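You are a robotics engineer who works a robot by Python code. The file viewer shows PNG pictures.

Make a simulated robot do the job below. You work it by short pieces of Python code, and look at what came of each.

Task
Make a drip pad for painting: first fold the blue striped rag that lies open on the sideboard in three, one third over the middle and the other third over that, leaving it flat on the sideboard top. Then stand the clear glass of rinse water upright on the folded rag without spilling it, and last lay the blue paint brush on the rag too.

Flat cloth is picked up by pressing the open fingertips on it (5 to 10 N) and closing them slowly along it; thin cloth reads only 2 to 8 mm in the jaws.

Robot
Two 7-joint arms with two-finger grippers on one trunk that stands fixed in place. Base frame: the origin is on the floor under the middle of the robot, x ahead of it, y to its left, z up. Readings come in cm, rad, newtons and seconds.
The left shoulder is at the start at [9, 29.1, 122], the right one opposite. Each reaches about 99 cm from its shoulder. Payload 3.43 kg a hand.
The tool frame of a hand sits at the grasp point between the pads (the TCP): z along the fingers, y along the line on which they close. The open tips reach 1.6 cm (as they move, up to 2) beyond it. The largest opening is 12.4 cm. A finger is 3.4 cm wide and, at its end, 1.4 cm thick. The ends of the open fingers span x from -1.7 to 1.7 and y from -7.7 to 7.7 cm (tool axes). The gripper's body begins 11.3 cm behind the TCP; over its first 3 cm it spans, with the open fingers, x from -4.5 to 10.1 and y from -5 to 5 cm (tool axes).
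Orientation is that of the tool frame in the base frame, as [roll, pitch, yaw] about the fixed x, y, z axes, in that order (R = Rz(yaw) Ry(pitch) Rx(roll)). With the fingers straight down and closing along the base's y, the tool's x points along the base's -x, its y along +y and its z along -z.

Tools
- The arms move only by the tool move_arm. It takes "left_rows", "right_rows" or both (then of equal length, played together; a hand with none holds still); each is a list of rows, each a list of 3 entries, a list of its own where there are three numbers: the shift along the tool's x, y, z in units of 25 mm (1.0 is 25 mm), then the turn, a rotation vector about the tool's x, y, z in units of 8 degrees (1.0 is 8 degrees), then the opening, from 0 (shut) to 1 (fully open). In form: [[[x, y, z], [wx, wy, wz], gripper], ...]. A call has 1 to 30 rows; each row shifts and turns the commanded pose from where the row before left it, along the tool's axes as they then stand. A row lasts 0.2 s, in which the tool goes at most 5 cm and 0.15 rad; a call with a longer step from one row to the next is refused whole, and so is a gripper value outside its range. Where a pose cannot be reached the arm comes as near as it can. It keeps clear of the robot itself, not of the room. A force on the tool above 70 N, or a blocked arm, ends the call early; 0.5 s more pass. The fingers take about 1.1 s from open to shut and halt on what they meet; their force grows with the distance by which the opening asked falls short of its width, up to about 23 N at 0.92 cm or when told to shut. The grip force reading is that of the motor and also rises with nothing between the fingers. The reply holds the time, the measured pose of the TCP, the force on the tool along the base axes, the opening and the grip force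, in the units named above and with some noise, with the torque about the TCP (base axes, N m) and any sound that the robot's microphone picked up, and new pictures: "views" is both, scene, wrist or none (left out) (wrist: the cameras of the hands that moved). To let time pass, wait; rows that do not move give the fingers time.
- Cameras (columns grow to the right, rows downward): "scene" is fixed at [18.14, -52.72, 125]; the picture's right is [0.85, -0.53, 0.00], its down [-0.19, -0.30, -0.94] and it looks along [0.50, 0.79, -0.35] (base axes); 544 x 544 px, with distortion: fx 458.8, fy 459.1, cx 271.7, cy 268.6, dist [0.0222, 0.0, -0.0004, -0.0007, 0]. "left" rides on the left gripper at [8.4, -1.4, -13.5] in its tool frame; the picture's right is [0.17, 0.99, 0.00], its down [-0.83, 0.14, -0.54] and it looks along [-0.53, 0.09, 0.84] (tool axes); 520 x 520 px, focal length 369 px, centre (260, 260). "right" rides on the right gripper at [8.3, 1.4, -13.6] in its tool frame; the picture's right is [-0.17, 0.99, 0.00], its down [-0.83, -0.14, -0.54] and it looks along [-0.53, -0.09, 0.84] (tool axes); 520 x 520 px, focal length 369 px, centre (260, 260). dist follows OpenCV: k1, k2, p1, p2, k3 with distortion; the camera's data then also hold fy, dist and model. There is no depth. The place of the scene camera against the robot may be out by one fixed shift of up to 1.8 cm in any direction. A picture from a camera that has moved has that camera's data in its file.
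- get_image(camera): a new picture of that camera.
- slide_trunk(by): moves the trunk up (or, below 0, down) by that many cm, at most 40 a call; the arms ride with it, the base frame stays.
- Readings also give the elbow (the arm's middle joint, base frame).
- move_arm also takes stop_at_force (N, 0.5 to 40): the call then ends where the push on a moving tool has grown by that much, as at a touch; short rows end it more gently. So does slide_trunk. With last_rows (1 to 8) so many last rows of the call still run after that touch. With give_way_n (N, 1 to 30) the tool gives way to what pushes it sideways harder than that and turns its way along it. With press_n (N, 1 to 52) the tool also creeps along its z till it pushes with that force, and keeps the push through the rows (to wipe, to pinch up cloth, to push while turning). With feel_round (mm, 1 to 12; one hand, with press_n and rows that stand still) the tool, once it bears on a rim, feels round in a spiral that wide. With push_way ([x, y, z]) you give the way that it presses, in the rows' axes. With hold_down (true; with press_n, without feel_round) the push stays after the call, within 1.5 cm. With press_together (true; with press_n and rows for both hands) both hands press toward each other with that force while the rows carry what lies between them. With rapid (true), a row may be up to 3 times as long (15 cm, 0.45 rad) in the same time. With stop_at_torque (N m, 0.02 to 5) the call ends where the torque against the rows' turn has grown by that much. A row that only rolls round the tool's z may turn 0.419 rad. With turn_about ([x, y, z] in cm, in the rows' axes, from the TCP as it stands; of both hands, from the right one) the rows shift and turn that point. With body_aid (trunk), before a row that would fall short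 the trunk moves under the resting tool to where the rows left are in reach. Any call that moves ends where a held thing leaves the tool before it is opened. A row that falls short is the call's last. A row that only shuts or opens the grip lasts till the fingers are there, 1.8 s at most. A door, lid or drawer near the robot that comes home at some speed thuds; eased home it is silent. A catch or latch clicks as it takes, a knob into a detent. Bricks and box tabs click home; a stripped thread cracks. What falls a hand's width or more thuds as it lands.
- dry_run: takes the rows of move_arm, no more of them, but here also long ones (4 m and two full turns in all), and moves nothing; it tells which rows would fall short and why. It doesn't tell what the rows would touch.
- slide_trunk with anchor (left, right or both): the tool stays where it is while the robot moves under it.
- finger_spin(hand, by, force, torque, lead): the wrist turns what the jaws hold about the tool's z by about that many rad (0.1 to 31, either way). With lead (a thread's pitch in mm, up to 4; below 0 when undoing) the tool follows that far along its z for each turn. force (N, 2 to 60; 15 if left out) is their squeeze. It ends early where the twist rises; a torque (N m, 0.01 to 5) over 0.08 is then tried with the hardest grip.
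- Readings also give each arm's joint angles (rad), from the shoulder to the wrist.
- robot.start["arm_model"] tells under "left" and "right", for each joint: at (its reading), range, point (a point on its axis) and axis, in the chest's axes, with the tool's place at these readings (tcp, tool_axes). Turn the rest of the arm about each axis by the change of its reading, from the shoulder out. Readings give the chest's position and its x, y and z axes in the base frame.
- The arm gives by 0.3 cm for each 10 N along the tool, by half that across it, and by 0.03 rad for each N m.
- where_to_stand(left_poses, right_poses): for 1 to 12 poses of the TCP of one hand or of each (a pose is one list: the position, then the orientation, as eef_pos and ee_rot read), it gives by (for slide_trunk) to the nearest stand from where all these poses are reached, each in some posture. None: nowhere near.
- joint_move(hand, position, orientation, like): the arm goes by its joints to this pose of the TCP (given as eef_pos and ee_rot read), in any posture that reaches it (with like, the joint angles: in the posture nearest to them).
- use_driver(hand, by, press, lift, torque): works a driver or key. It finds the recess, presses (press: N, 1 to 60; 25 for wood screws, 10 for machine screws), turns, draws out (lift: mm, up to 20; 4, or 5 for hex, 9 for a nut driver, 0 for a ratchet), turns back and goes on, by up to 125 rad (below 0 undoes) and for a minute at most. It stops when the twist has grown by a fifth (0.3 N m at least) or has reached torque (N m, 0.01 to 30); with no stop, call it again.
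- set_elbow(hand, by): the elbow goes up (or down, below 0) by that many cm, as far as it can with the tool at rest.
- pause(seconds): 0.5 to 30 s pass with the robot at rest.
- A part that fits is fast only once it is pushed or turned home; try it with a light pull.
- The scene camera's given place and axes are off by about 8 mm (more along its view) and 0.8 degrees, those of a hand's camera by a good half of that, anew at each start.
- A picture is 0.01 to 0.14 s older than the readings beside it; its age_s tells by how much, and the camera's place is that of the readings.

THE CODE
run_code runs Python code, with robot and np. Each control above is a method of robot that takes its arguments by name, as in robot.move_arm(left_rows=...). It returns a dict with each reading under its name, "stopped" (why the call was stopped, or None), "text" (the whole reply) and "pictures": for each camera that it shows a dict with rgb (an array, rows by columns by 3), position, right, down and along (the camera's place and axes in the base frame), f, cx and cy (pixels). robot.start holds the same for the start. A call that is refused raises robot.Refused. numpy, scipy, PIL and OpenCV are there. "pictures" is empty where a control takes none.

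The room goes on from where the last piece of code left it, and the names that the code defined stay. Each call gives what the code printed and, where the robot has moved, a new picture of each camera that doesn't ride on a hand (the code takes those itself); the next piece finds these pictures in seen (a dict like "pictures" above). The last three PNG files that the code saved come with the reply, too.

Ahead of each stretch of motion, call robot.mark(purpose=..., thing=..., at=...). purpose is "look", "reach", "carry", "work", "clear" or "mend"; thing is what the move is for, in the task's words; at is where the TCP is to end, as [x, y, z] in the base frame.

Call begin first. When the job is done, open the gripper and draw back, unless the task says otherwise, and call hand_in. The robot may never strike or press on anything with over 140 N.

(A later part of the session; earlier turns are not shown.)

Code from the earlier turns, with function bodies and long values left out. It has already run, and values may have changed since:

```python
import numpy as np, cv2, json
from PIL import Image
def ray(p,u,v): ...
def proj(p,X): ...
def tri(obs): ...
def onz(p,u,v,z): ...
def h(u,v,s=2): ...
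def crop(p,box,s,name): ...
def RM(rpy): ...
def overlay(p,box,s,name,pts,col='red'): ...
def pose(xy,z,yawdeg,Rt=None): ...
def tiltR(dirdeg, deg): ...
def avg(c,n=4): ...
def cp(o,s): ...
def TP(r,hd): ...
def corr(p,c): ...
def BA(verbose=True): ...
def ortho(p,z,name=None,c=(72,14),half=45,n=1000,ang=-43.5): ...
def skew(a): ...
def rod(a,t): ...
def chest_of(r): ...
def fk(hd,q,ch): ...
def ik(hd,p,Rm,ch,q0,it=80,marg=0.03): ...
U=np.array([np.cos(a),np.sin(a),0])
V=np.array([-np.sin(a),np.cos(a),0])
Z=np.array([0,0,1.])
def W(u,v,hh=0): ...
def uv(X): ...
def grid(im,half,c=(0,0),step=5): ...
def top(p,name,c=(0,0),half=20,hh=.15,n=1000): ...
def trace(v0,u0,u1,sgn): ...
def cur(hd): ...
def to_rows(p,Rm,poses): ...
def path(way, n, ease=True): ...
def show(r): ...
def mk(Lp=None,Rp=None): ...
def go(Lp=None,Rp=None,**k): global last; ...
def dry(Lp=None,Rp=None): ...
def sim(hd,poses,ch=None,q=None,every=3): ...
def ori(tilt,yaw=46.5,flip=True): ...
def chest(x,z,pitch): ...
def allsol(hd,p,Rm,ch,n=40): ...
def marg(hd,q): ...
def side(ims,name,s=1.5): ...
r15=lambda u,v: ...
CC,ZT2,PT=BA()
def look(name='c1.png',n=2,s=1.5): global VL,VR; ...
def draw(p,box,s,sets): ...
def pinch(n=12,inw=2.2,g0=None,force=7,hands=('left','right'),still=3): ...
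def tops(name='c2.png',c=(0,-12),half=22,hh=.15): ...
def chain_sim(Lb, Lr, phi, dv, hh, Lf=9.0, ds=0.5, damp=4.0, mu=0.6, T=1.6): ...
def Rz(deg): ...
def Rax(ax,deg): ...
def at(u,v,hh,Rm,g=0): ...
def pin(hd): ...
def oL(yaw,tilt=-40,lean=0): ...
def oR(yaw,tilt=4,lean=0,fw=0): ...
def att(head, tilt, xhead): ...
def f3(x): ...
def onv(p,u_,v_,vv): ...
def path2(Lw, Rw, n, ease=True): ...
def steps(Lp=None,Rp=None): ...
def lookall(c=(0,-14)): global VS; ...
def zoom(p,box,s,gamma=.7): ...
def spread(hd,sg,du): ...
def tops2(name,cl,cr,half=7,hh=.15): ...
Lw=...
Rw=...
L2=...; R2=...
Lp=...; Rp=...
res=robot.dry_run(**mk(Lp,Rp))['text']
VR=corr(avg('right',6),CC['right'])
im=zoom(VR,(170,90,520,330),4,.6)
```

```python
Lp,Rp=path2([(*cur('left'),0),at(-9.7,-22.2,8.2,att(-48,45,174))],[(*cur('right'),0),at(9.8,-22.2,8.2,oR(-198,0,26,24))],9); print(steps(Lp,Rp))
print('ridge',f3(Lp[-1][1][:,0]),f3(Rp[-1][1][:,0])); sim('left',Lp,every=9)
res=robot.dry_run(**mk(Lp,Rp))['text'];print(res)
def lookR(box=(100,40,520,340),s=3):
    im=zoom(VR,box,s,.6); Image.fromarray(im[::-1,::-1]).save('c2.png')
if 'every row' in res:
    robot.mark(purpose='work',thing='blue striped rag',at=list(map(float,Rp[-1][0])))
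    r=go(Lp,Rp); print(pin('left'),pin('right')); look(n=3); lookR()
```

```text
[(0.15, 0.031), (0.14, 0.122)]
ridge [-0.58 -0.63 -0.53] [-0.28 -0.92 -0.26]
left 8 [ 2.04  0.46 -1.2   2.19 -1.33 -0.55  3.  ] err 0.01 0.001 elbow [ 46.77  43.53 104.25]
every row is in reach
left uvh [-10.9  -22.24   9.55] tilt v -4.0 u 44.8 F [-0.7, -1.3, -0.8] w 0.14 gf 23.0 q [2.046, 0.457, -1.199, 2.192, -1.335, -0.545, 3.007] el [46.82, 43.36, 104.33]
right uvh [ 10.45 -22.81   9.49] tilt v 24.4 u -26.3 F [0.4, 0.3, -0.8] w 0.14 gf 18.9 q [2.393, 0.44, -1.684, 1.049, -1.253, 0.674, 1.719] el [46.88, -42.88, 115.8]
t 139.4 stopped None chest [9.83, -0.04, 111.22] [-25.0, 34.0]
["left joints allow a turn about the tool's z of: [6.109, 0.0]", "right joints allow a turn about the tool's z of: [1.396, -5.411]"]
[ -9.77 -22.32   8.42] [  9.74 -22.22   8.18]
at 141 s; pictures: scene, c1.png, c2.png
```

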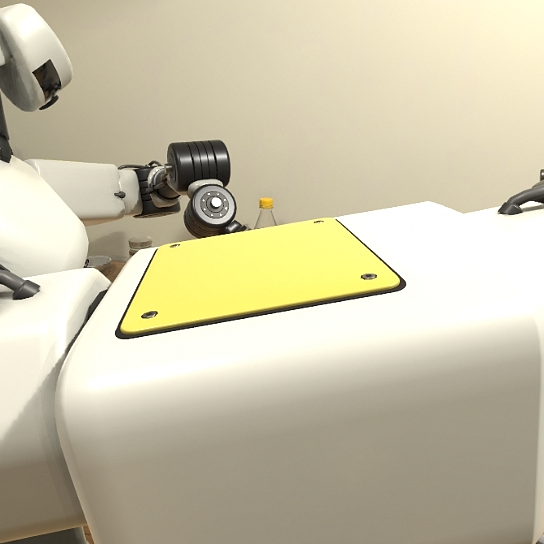

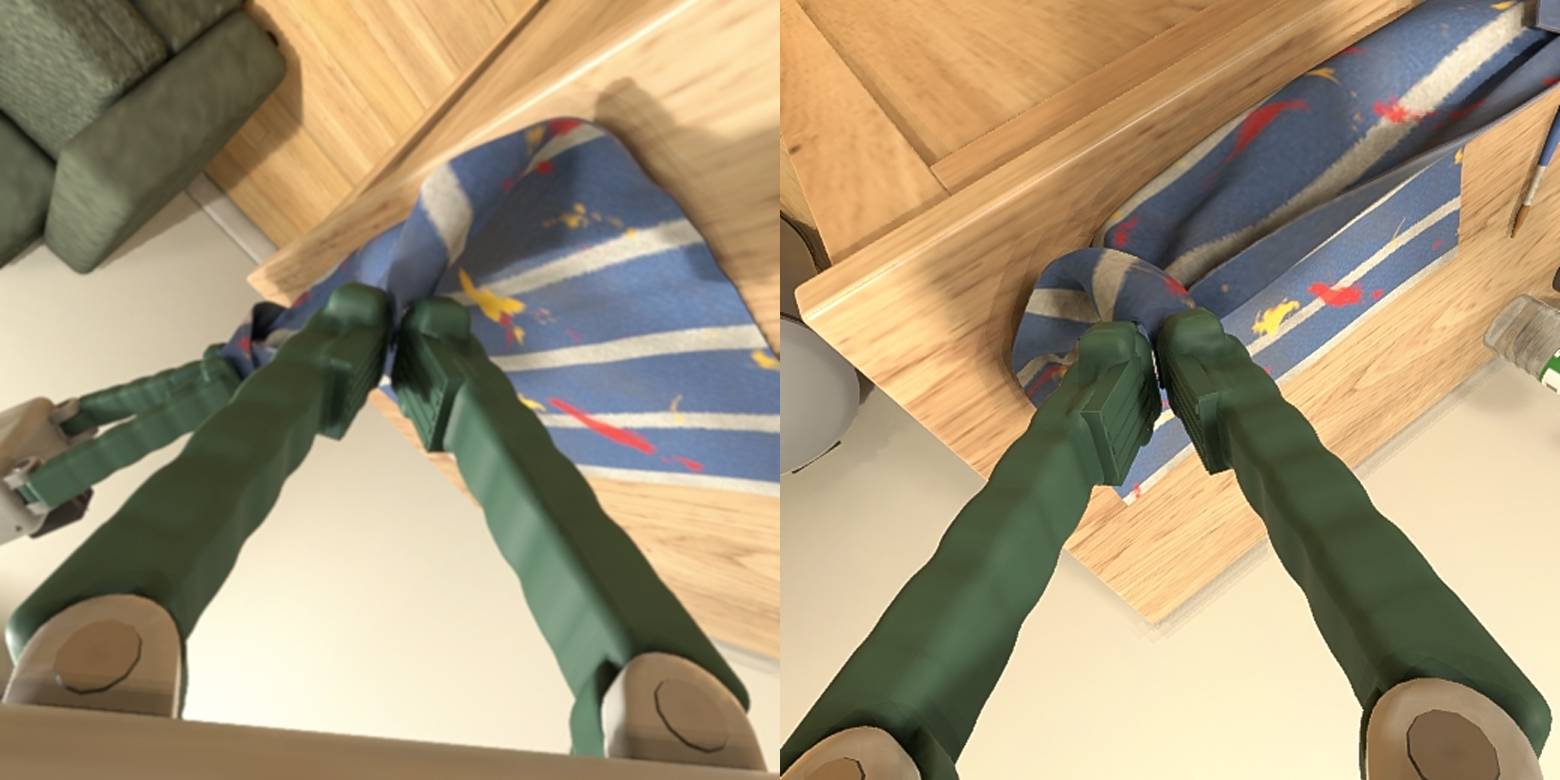

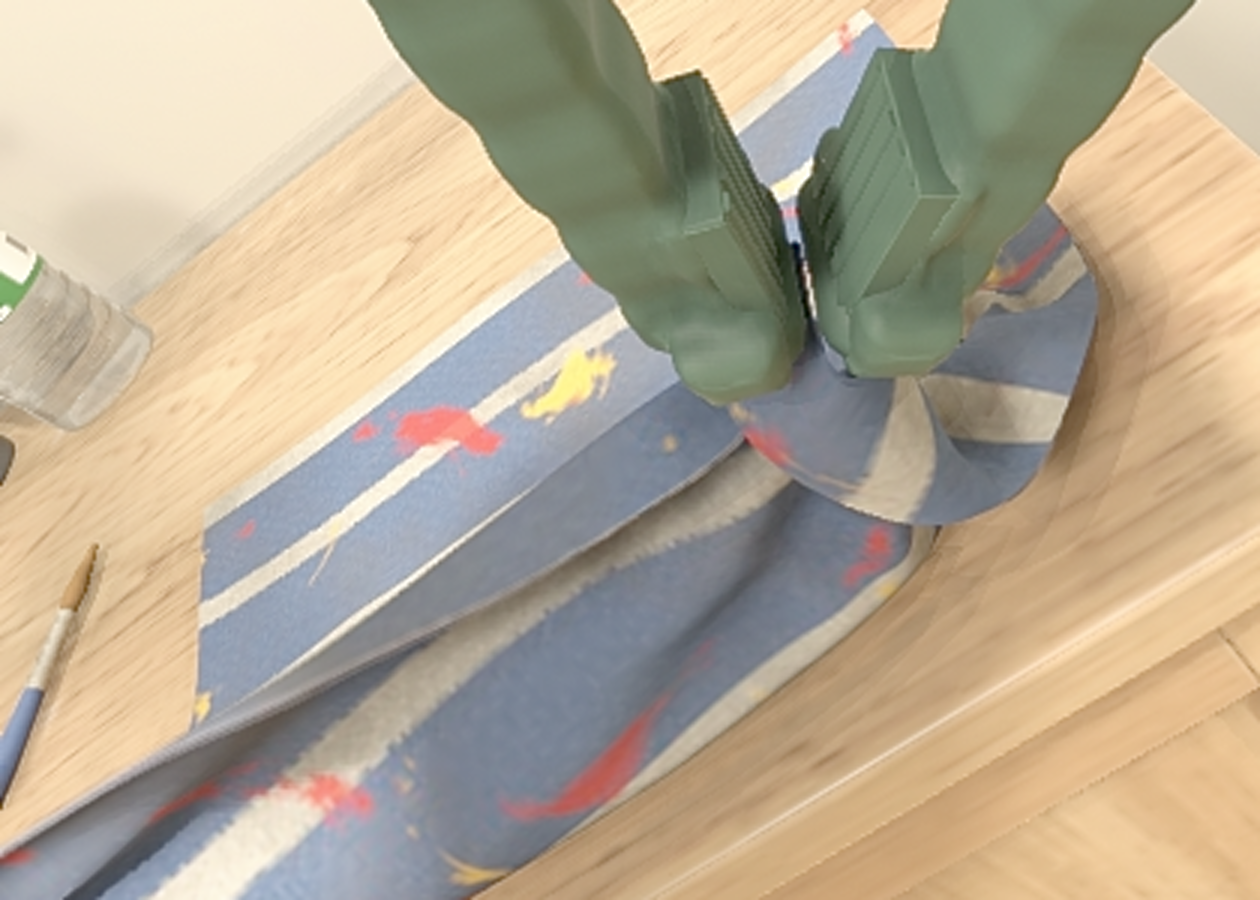

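```python
def frame(zd,xu=None,xhint=None):
    z=zd[0]*U+zd[1]*V+zd[2]*Z; z/=np.linalg.norm(z); x=xhint[0]*U+xhint[1]*V+xhint[2]*Z; x=x-z*(x@z); x/=np.linalg.norm(x); return np.stack([x,np.cross(z,x),z],1)
Rr=frame((-.68,.5,-.54),xhint=(-.15,-.8,-.55)); print(f3(Rr[:,0]),f3(Rr[:,2]))
Lw=[(*cur('left'),0),at(-10.0,-20.3,6.9,att(-50,45,178))];Rw=[(*cur('right'),0),at(10.2,-20.3,6.9,Rr)]
Lp,Rp=path2(Lw,Rw,6); print(steps(Lp,Rp))
Rr2=frame((-.62,.55,-.56),xhint=(-.15,-.8,-.55))
L2,R2=path2([Lw[-1],at(-10.1,-17.3,5,att(-52,43,182)),at(-10.2,-14.3,1.7,att(-55,42,186))],[Rw[-1],at(10.3,-17.3,5,Rr2),at(10.4,-14.3,2,Rr2)],7)
res=robot.dry_run(**mk(Lp+L2,Rp+R2))['text'];print(res); sim('left',Lp+L2,every=6); sim('right',Rp+R2,every=6)
if 'every row' in res:
    robot.mark(purpose='work',thing='blue striped rag',at=list(map(float,Rp[-1][0])))
    r=go(Lp,Rp); print(pin('left'),pin('right')); look(n=3); lookR((100,0,520,340))
```

```text
[-0.15 -0.81 -0.56] [-0.68  0.5  -0.54]
[(0.47, 0.016), (0.47, 0.089)]
every row is in reach
left 5 [ 1.94  0.51 -1.12  2.16 -1.31 -0.53  2.94] err 0.00 0.000 elbow [ 45.27  45.4  101.19]
left 11 [ 1.84  0.61 -1.08  2.01 -1.2  -0.41  2.79] err 0.02 0.001 elbow [42.58 48.74 98.51]
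left 12 [ 1.82  0.62 -1.08  1.99 -1.18 -0.4   2.77] err 0.01 0.000 elbow [42.21 49.05 98.05]
right 5 [ 2.27  0.41 -1.79  0.79 -1.04  1.13  1.33] err 0.00 0.000 elbow [ 47.95 -41.58 110.72]
right 11 [ 2.2   0.28 -1.79  0.62 -0.93  1.08  1.38] err 0.00 0.000 elbow [ 49.21 -36.75 108.  ]
right 12 [ 2.19  0.25 -1.83  0.56 -0.9   1.11  1.39] err 0.00 0.000 elbow [ 49.42 -35.49 107.56]
left uvh [-11.13 -20.13   7.97] tilt v -6.5 u 44.7 F [0.2, 0.5, -0.2] w 0.14 gf 23.1 q [2.021, 0.543, -1.239, 2.164, -1.199, -0.51, 2.939] el [45.25, 46.6, 104.17]
right uvh [ 11.29 -20.96   7.67] tilt v 42.6 u -42.1 F [0.0, 0.8, 1.2] w 0.14 gf 19.1 q [2.271, 0.407, -1.785, 0.784, -1.042, 1.115, 1.332] el [47.92, -41.86, 110.81]
t 146.3 stopped None chest [9.76, 0.07, 111.24] [-25.0, 34.0]
["left joints allow a turn about the tool's z of: [5.934, 0.0]", "right joints allow a turn about the tool's z of: [2.094, -5.76]"]
[-10.01 -20.26   6.84] [ 10.21 -20.15   6.8 ]
at 148 s; pictures: scene, c1.png, c2.png
```

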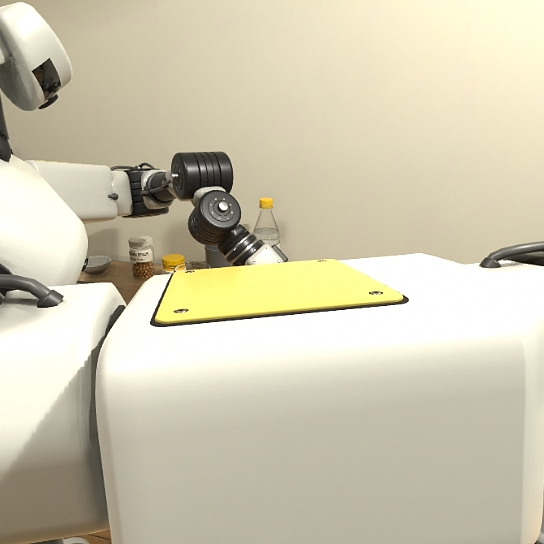

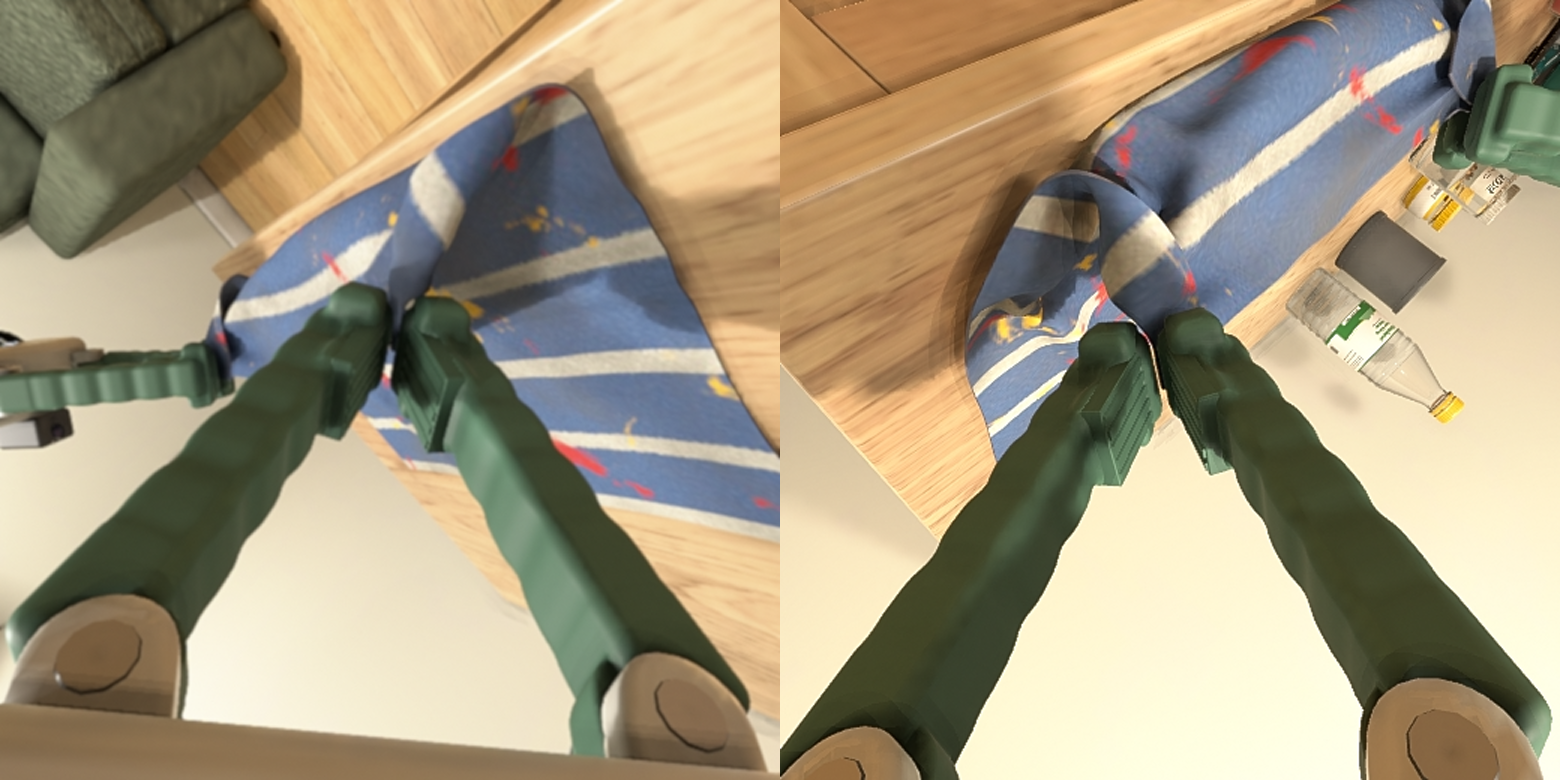

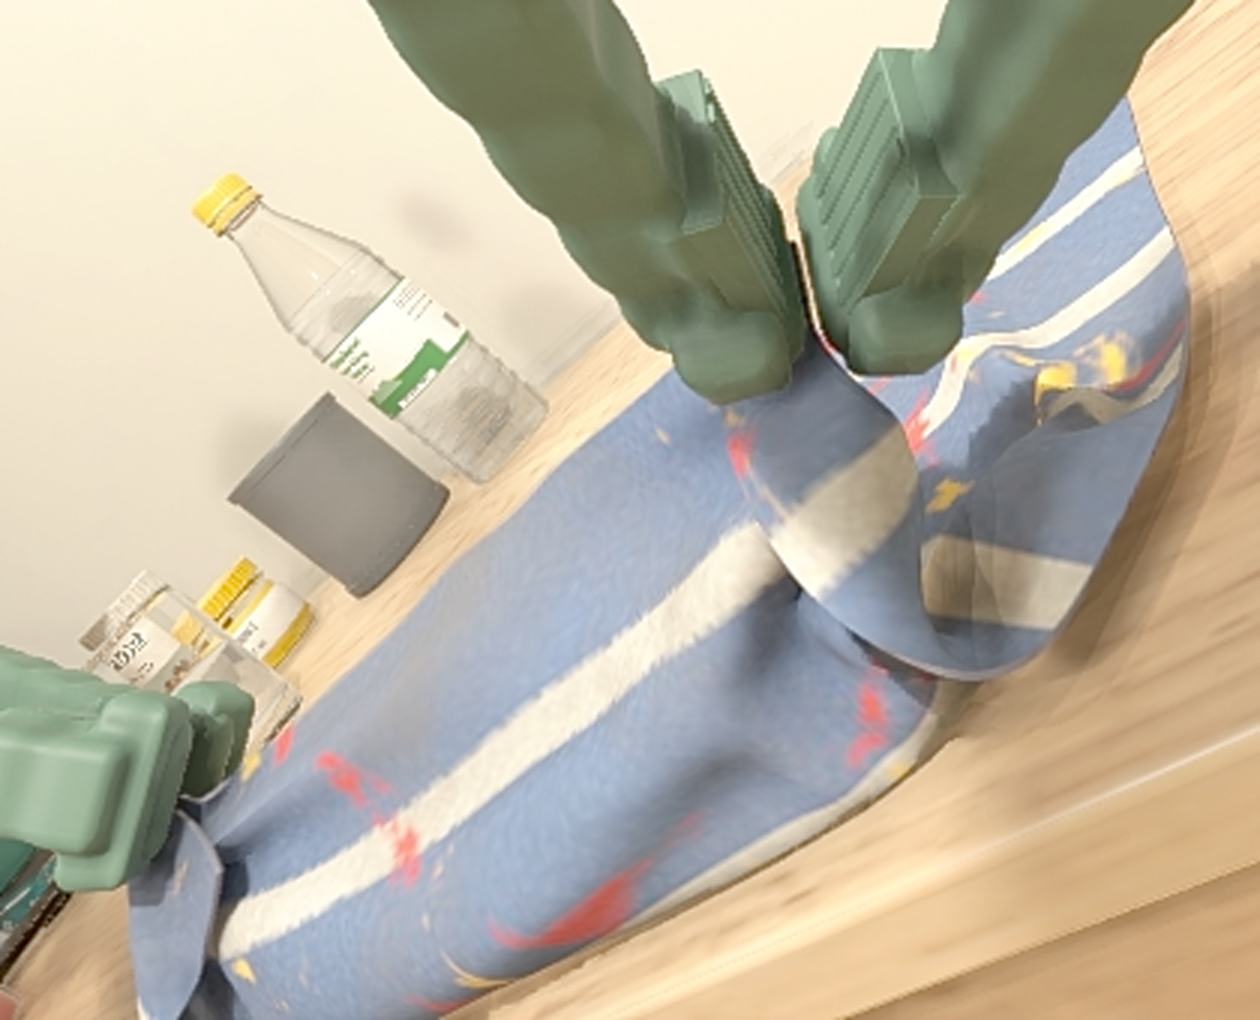

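```python
Rr2=frame((-.58,.48,-.66),xhint=(-.05,-.85,-.45))
Lp,Rp=path2([(*cur('left'),0),at(-10.3,-17,5.1,att(-54,38,180)),at(-10.4,-14.2,2.3,att(-58,32,182))],[(*cur('right'),0),at(10.5,-16.8,5.1,Rr2),at(10.6,-13.9,2.7,Rr2)],8)
res=robot.dry_run(**mk(Lp,Rp))['text'];print(res); sim('left',Lp,every=4)
if 'every row' in res:
    robot.mark(purpose='work',thing='blue striped rag',at=list(map(float,Rp[-1][0])))
    r=go(Lp,Rp); print(pin('left'),pin('right')); lookall()
```

```text
every row is in reach
left 3 [ 2.04  0.55 -1.24  2.02 -1.25 -0.34  2.9 ] err 0.00 0.000 elbow [ 45.24  46.85 104.62]
left 7 [ 2.05  0.54 -1.26  1.88 -1.28 -0.24  2.84] err 0.02 0.000 elbow [ 45.47  46.37 104.54]
left uvh [-11.18 -13.81   3.57] tilt v -9.2 u 30.9 F [0.0, -0.4, -0.1] w 0.14 gf 22.3 q [2.032, 0.541, -1.246, 1.866, -1.279, -0.237, 2.827] el [45.49, 46.43, 104.21]
right uvh [ 11.42 -14.64   4.03] tilt v 35.9 u -35.6 F [-0.2, 0.5, -0.7] w 0.14 gf 18.7 q [2.264, 0.159, -1.998, 0.499, -0.89, 1.178, 1.424] el [49.96, -32.17, 110.04]
t 153.4 stopped None chest [9.78, 0.09, 111.24] [-25.0, 34.0]
["left joints allow a turn about the tool's z of: [6.109, -0.175]", "right joints allow a turn about the tool's z of: [1.745, -6.109]"]
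[-10.36 -14.03   2.22] [ 10.49 -13.87   2.98]
at 156 s; pictures: scene, c1.png, c2.png, c3.png
```

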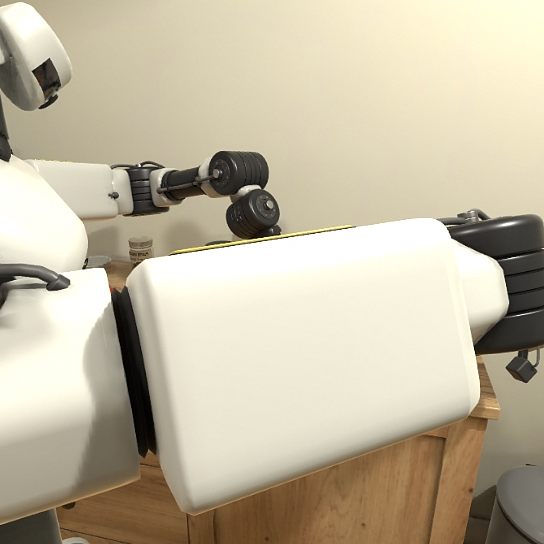

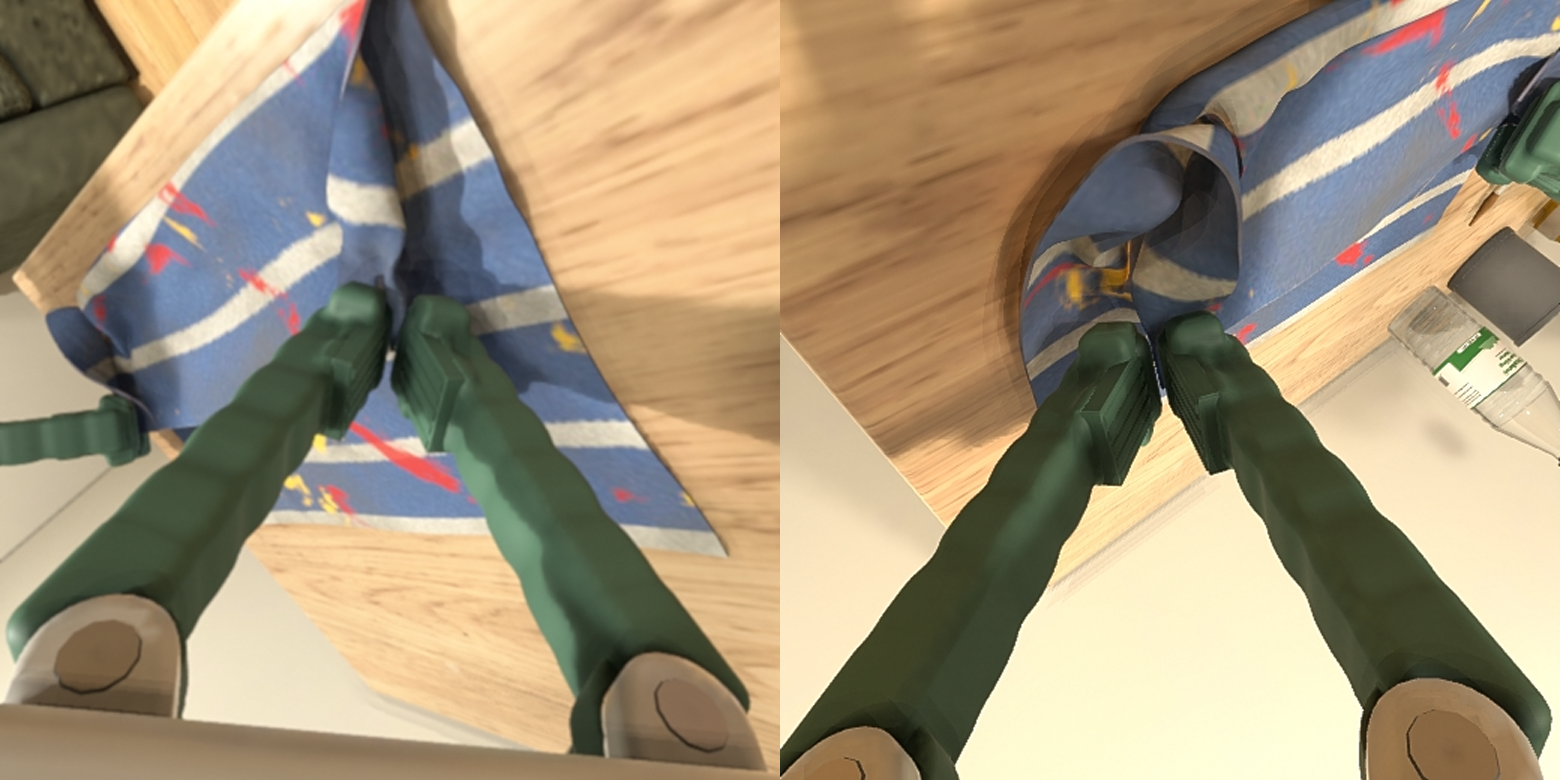

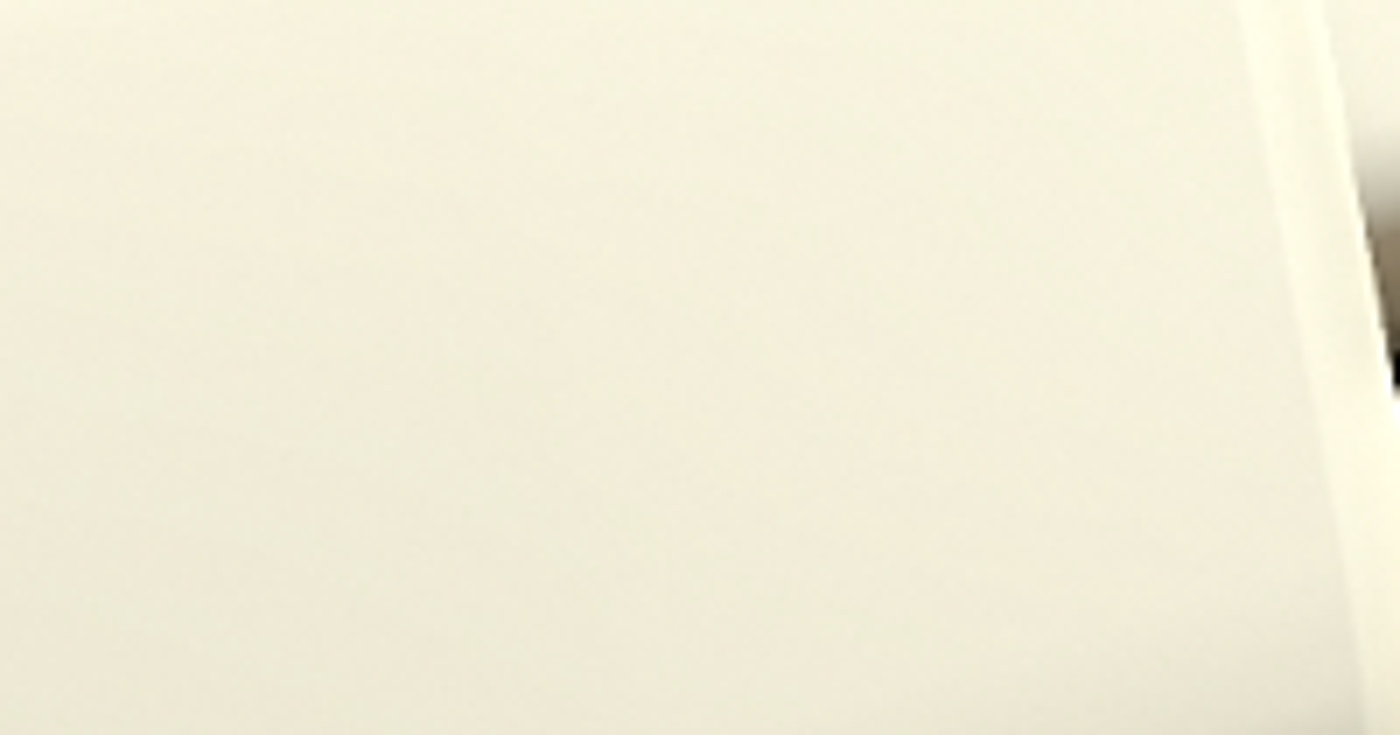

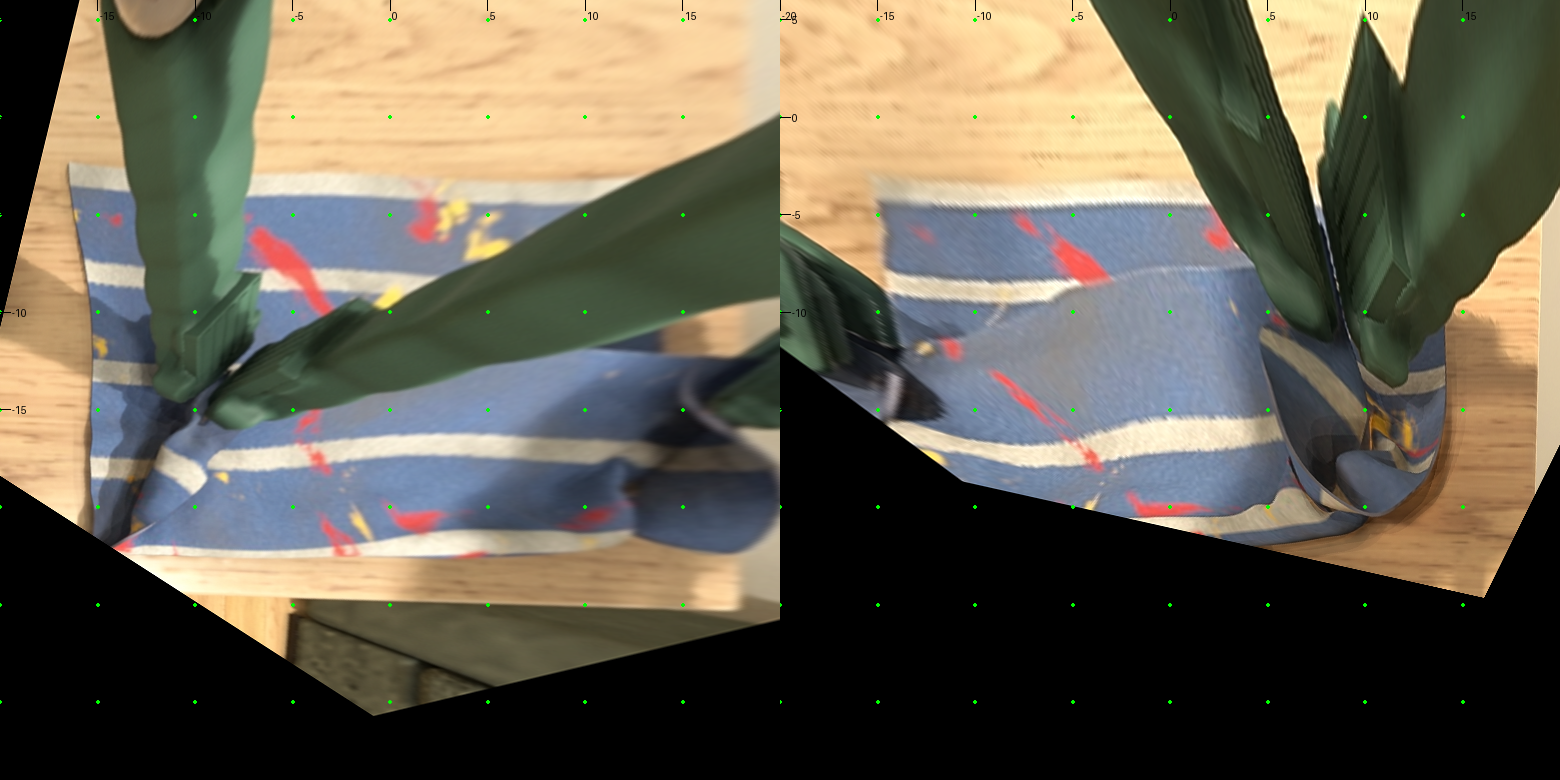

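```python
robot.mark(purpose='clear',thing='blue striped rag',at=list(map(float,cur('right')[0]+Z*.5+U*.4)))
G=2.2/12.4
pl,Rl=cur('left');pr,Rr=cur('right')
Lp,Rp=path2([(pl,Rl,0),(pl+Z*.4-U*.4,Rl,G)],[(pr,Rr,0),(pr+Z*.3+U*.4,Rr,G)],4)
r=go(Lp,Rp); look(n=3); tops('c3.png',c=(0,-14),half=20)
```

```text
left uvh [-11.69 -13.93   3.73] tilt v -9.2 u 30.9 F [-0.8, -0.4, 0.6] w 2.1 gf 0.0 q [2.037, 0.548, -1.241, 1.887, -1.29, -0.236, 2.845] el [44.97, 46.42, 104.41]
right uvh [ 11.89 -14.71   4.23] tilt v 35.9 u -35.6 F [-1.0, -0.6, 0.4] w 2.26 gf 0.1 q [2.265, 0.148, -2.032, 0.473, -0.864, 1.213, 1.442] el [50.15, -31.98, 110.0]
t 157.3 stopped None chest [9.76, 0.08, 111.24] [-25.0, 34.0]
["left joints allow a turn about the tool's z of: [6.109, -0.175]", "right joints allow a turn about the tool's z of: [1.571, -5.934]"]
at 157 s; pictures: scene, c1.png, c3.png
```

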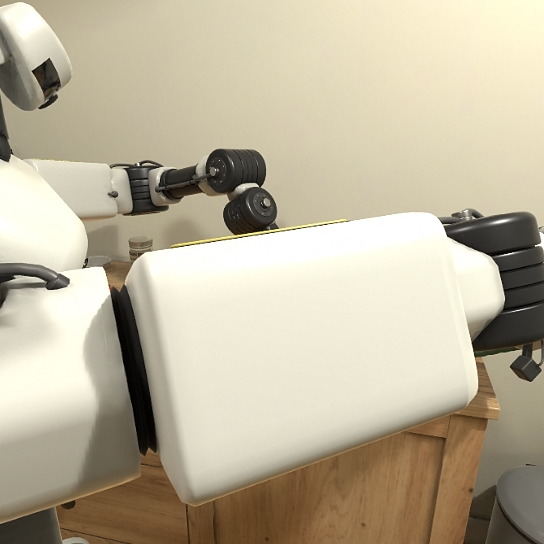

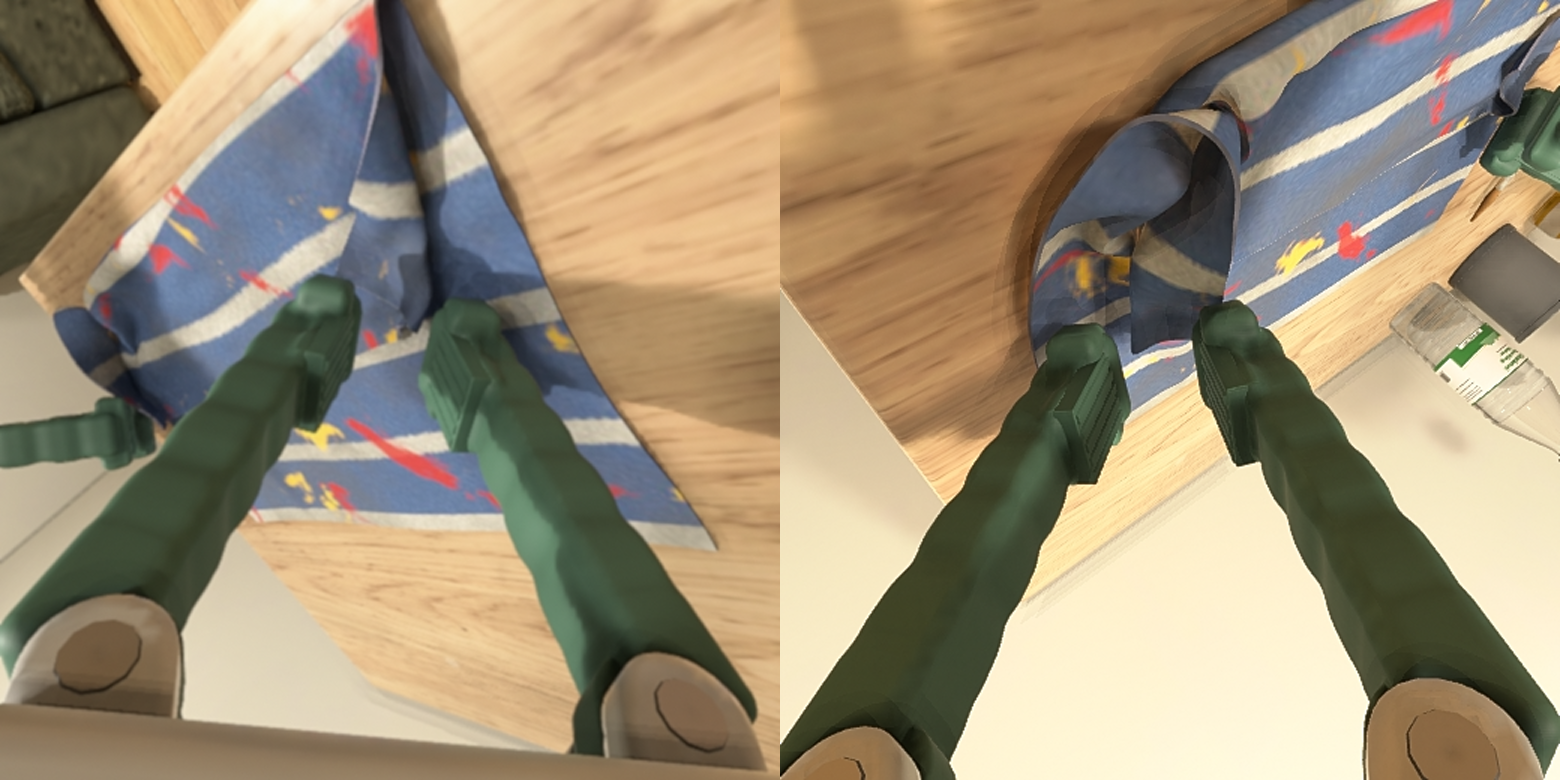

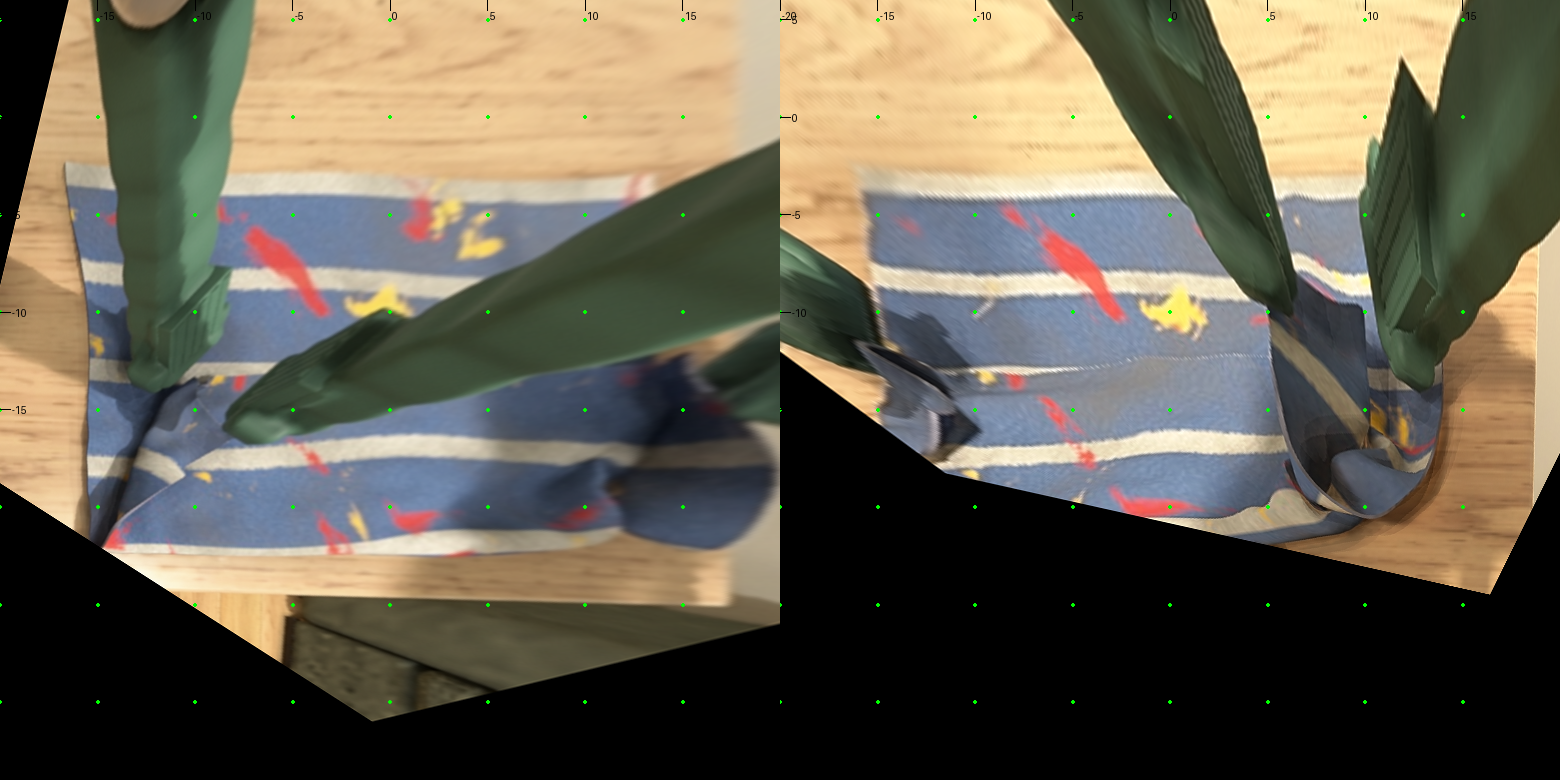

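```python
robot.mark(purpose='work',thing='blue striped rag',at=list(map(float,W(4.8,-16,6.5))))
Rl=att(-50,20,150); Rr=ori(14,flip=False)
Lp,Rp=path2([(*cur('left'),G),(W(-11.2,-14.3,6.2),att(-56,29,175),G),(W(-8,-15.8,6.3),Rl,0)],[(*cur('right'),G),(W(11.6,-15,7.8),frame((-.45,.43,-.78),xhint=(0,-.9,-.4)),G),(W(7.5,-16,8.3),frame((-.15,.3,-.94),xhint=(0,-.95,-.3)),0.05),(W(4.8,-16,6.8),Rr,0)][::1][:2]+[(W(4.8,-16,7.8),Rr,0)],9)
print(steps(Lp,Rp)); res=robot.dry_run(**mk(Lp,Rp))['text'];print(res)
if 'every row' in res:
    r=go(Lp,Rp); lookall()
```

```text
[(0.95, 0.089), (1.56, 0.1)]
every row is in reach
left uvh [ -8.01 -15.8    6.47] tilt v -2.3 u 19.6 F [-0.1, -0.2, 0.2] w 0.01 gf 21.7 q [2.419, 0.298, -1.63, 1.674, -1.248, 0.005, 2.445] el [48.44, 37.23, 116.59]
right uvh [  5.05 -15.9    7.71] tilt v 14.3 u -0.2 F [0.6, -0.3, -0.2] w 0.0 gf 21.7 q [2.499, 0.166, -1.794, 1.196, -1.251, 0.253, 1.836] el [48.64, -32.55, 119.87]
t 159.6 stopped None chest [9.78, 0.09, 111.29] [-25.0, 34.0]
["left joints allow a turn about the tool's z of: [5.76, -0.524]", "right joints allow a turn about the tool's z of: [1.222, -5.236]"]
at 160 s; pictures: scene, c1.png, c2.png, c3.png
```

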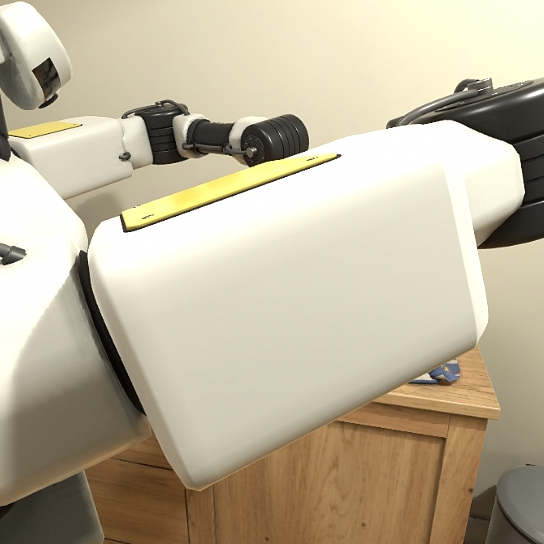

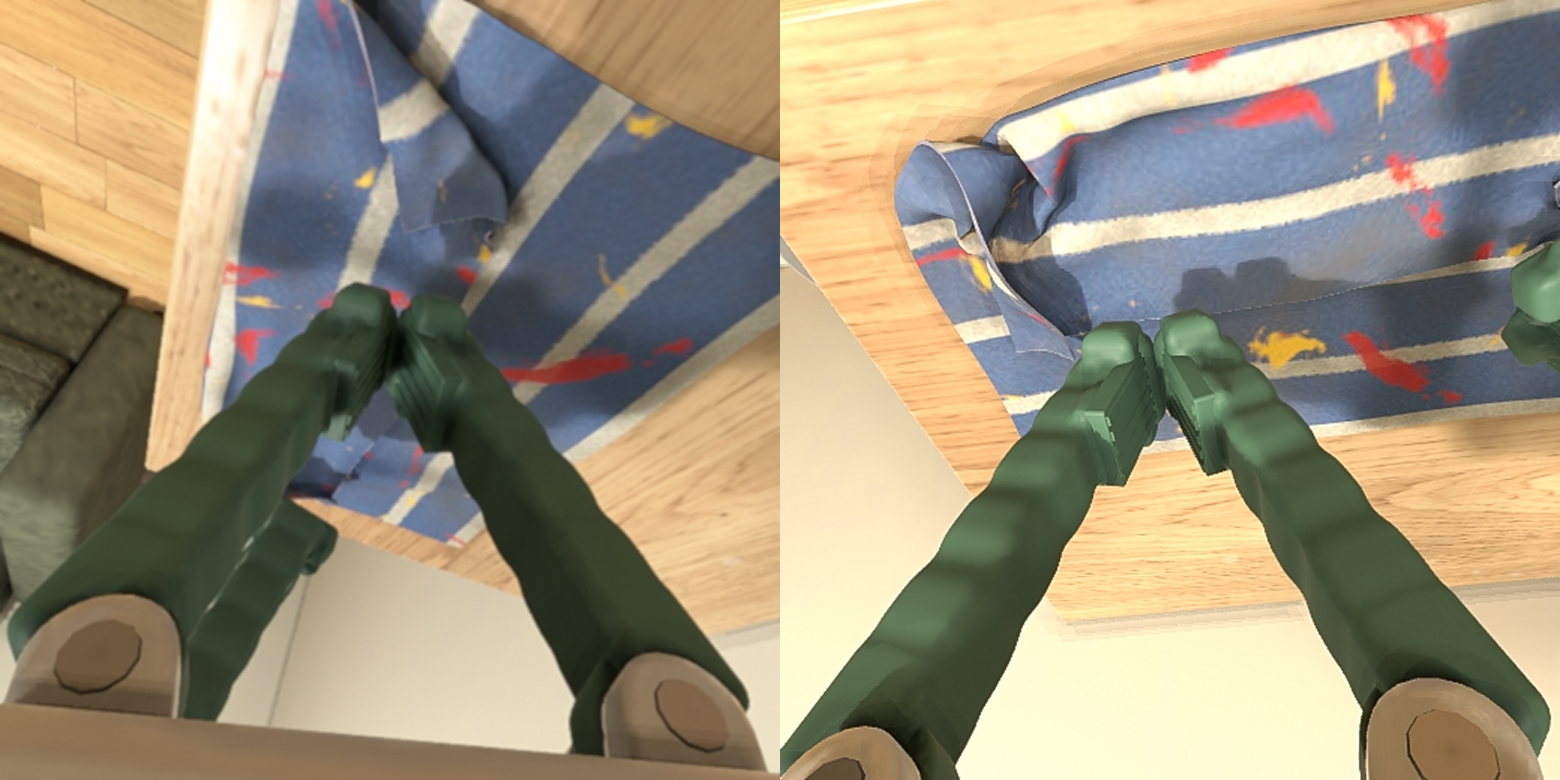

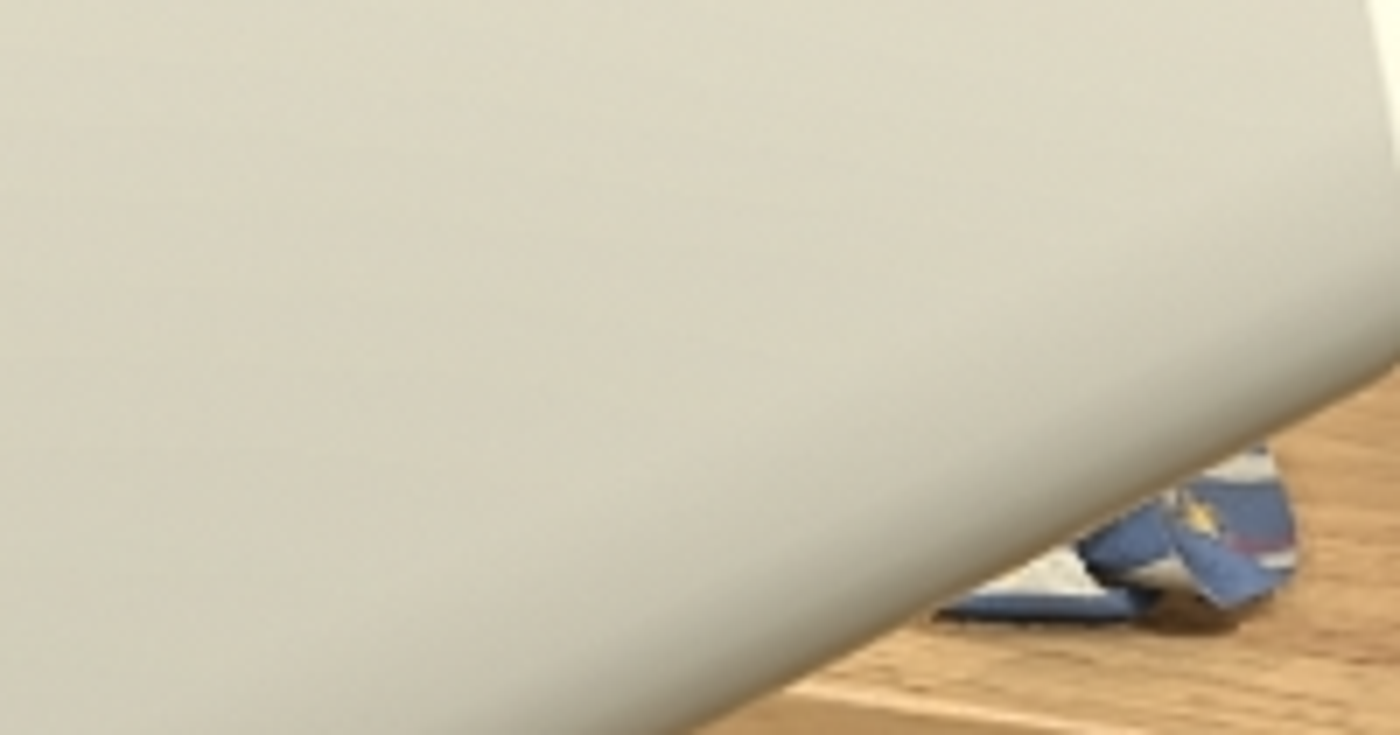

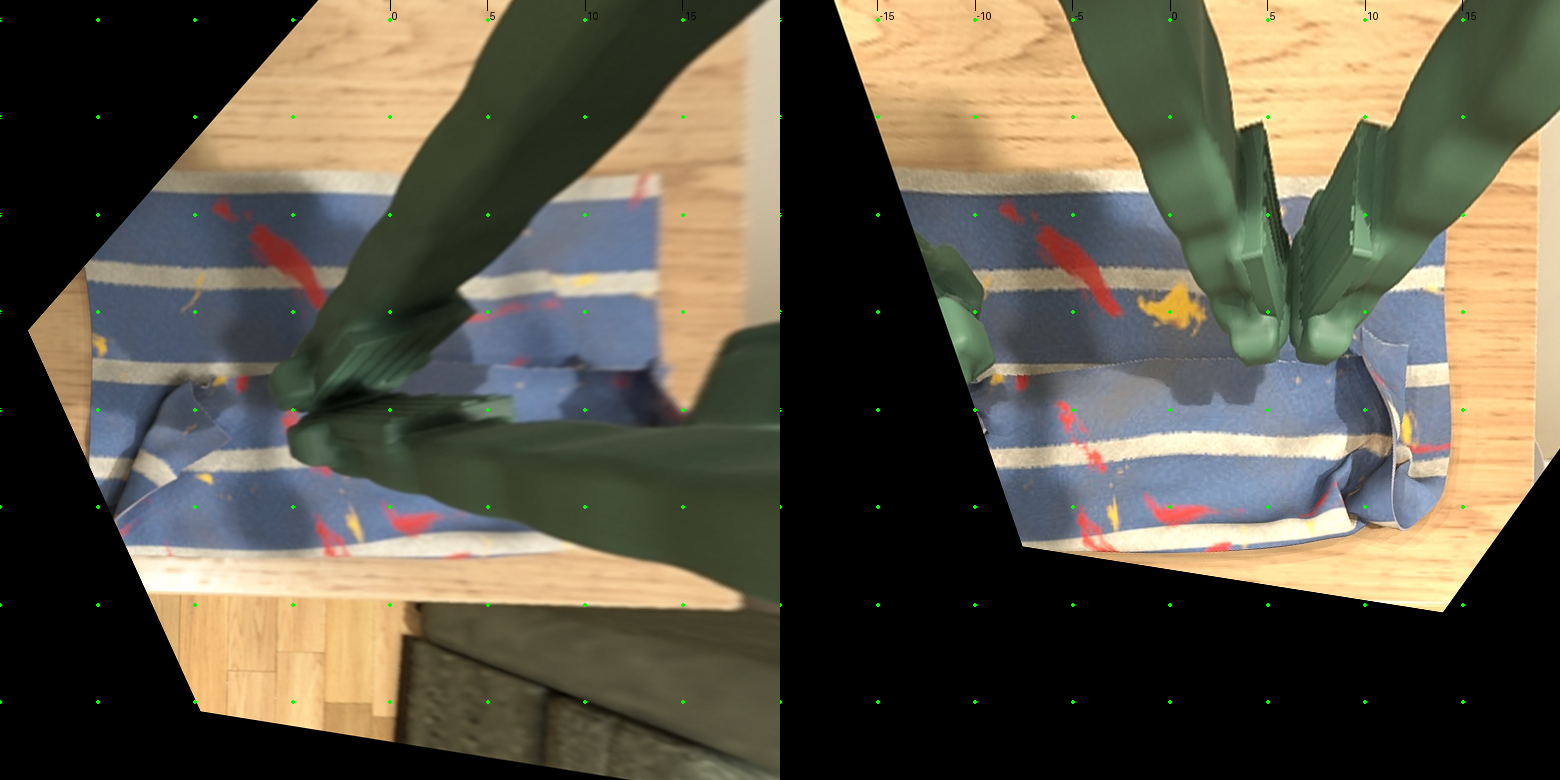

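```python
robot.mark(purpose='work',thing='blue striped rag',at=list(map(float,W(10.8,-15.7,2.5))))
Rl=att(-45,18,145); Rr=ori(16,flip=False)
Lp,Rp=path2([(*cur('left'),0),(W(-8.75,-16.1,3.0),Rl,0)],[(*cur('right'),0),(W(6.2,-15.7,2.95),Rr,0)],4)
go(Lp,Rp)
n=7
Ls=[Lp[-1]]*4+[(W(-8.75-3.6*i/n,-16.1+1.5*i/n,3.0),Rl,0) for i in range(1,n+1)]
Rs=[Rp[-1]]*4+[(W(6.2+4.6*i/n,-15.7,2.95),ori(16+3*i/n,flip=False),0) for i in range(1,n+1)]
r=go(Ls,Rs,press_n=2.5); lookall()
```

```text
left uvh [ -8.79 -16.24   3.12] tilt v -0.5 u 17.9 F [-0.5, 0.8, 0.3] w 0.01 gf 21.6 q [2.382, 0.281, -1.67, 1.688, -1.243, -0.047, 2.374] el [48.77, 36.63, 115.43]
right uvh [  6.05 -15.57   2.81] tilt v 15.6 u 0.0 F [-0.1, -1.1, 0.6] w 0.0 gf 21.3 q [2.412, 0.192, -1.805, 1.201, -1.176, 0.176, 1.82] el [49.43, -33.35, 116.16]
t 160.7 stopped None chest [9.67, -0.0, 111.22] [-25.0, 34.0]
["left joints allow a turn about the tool's z of: [5.76, -0.698]", "right joints allow a turn about the tool's z of: [1.222, -5.236]"]
left uvh [-12.07 -14.57   2.44] tilt v -0.3 u 18.4 F [0.8, -3.2, 5.6] w 0.01 gf 21.4 q [2.361, 0.375, -1.663, 1.794, -1.243, -0.084, 2.384] el [48.02, 39.99, 114.48]
right uvh [ 10.69 -15.58   2.14] tilt v 19.3 u -0.0 F [-1.8, 1.4, 1.8] w 0.0 gf 22.4 q [2.382, 0.244, -1.813, 1.127, -1.107, 0.188, 1.702] el [49.11, -35.38, 115.31]
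t 163.4 stopped None chest [9.72, -0.04, 111.36] [-25.0, 34.0]
["left joints allow a turn about the tool's z of: [5.585, -0.698]", "right joints allow a turn about the tool's z of: [1.571, -5.236]"]
at 163 s; pictures: scene, c1.png, c2.png, c3.png
```

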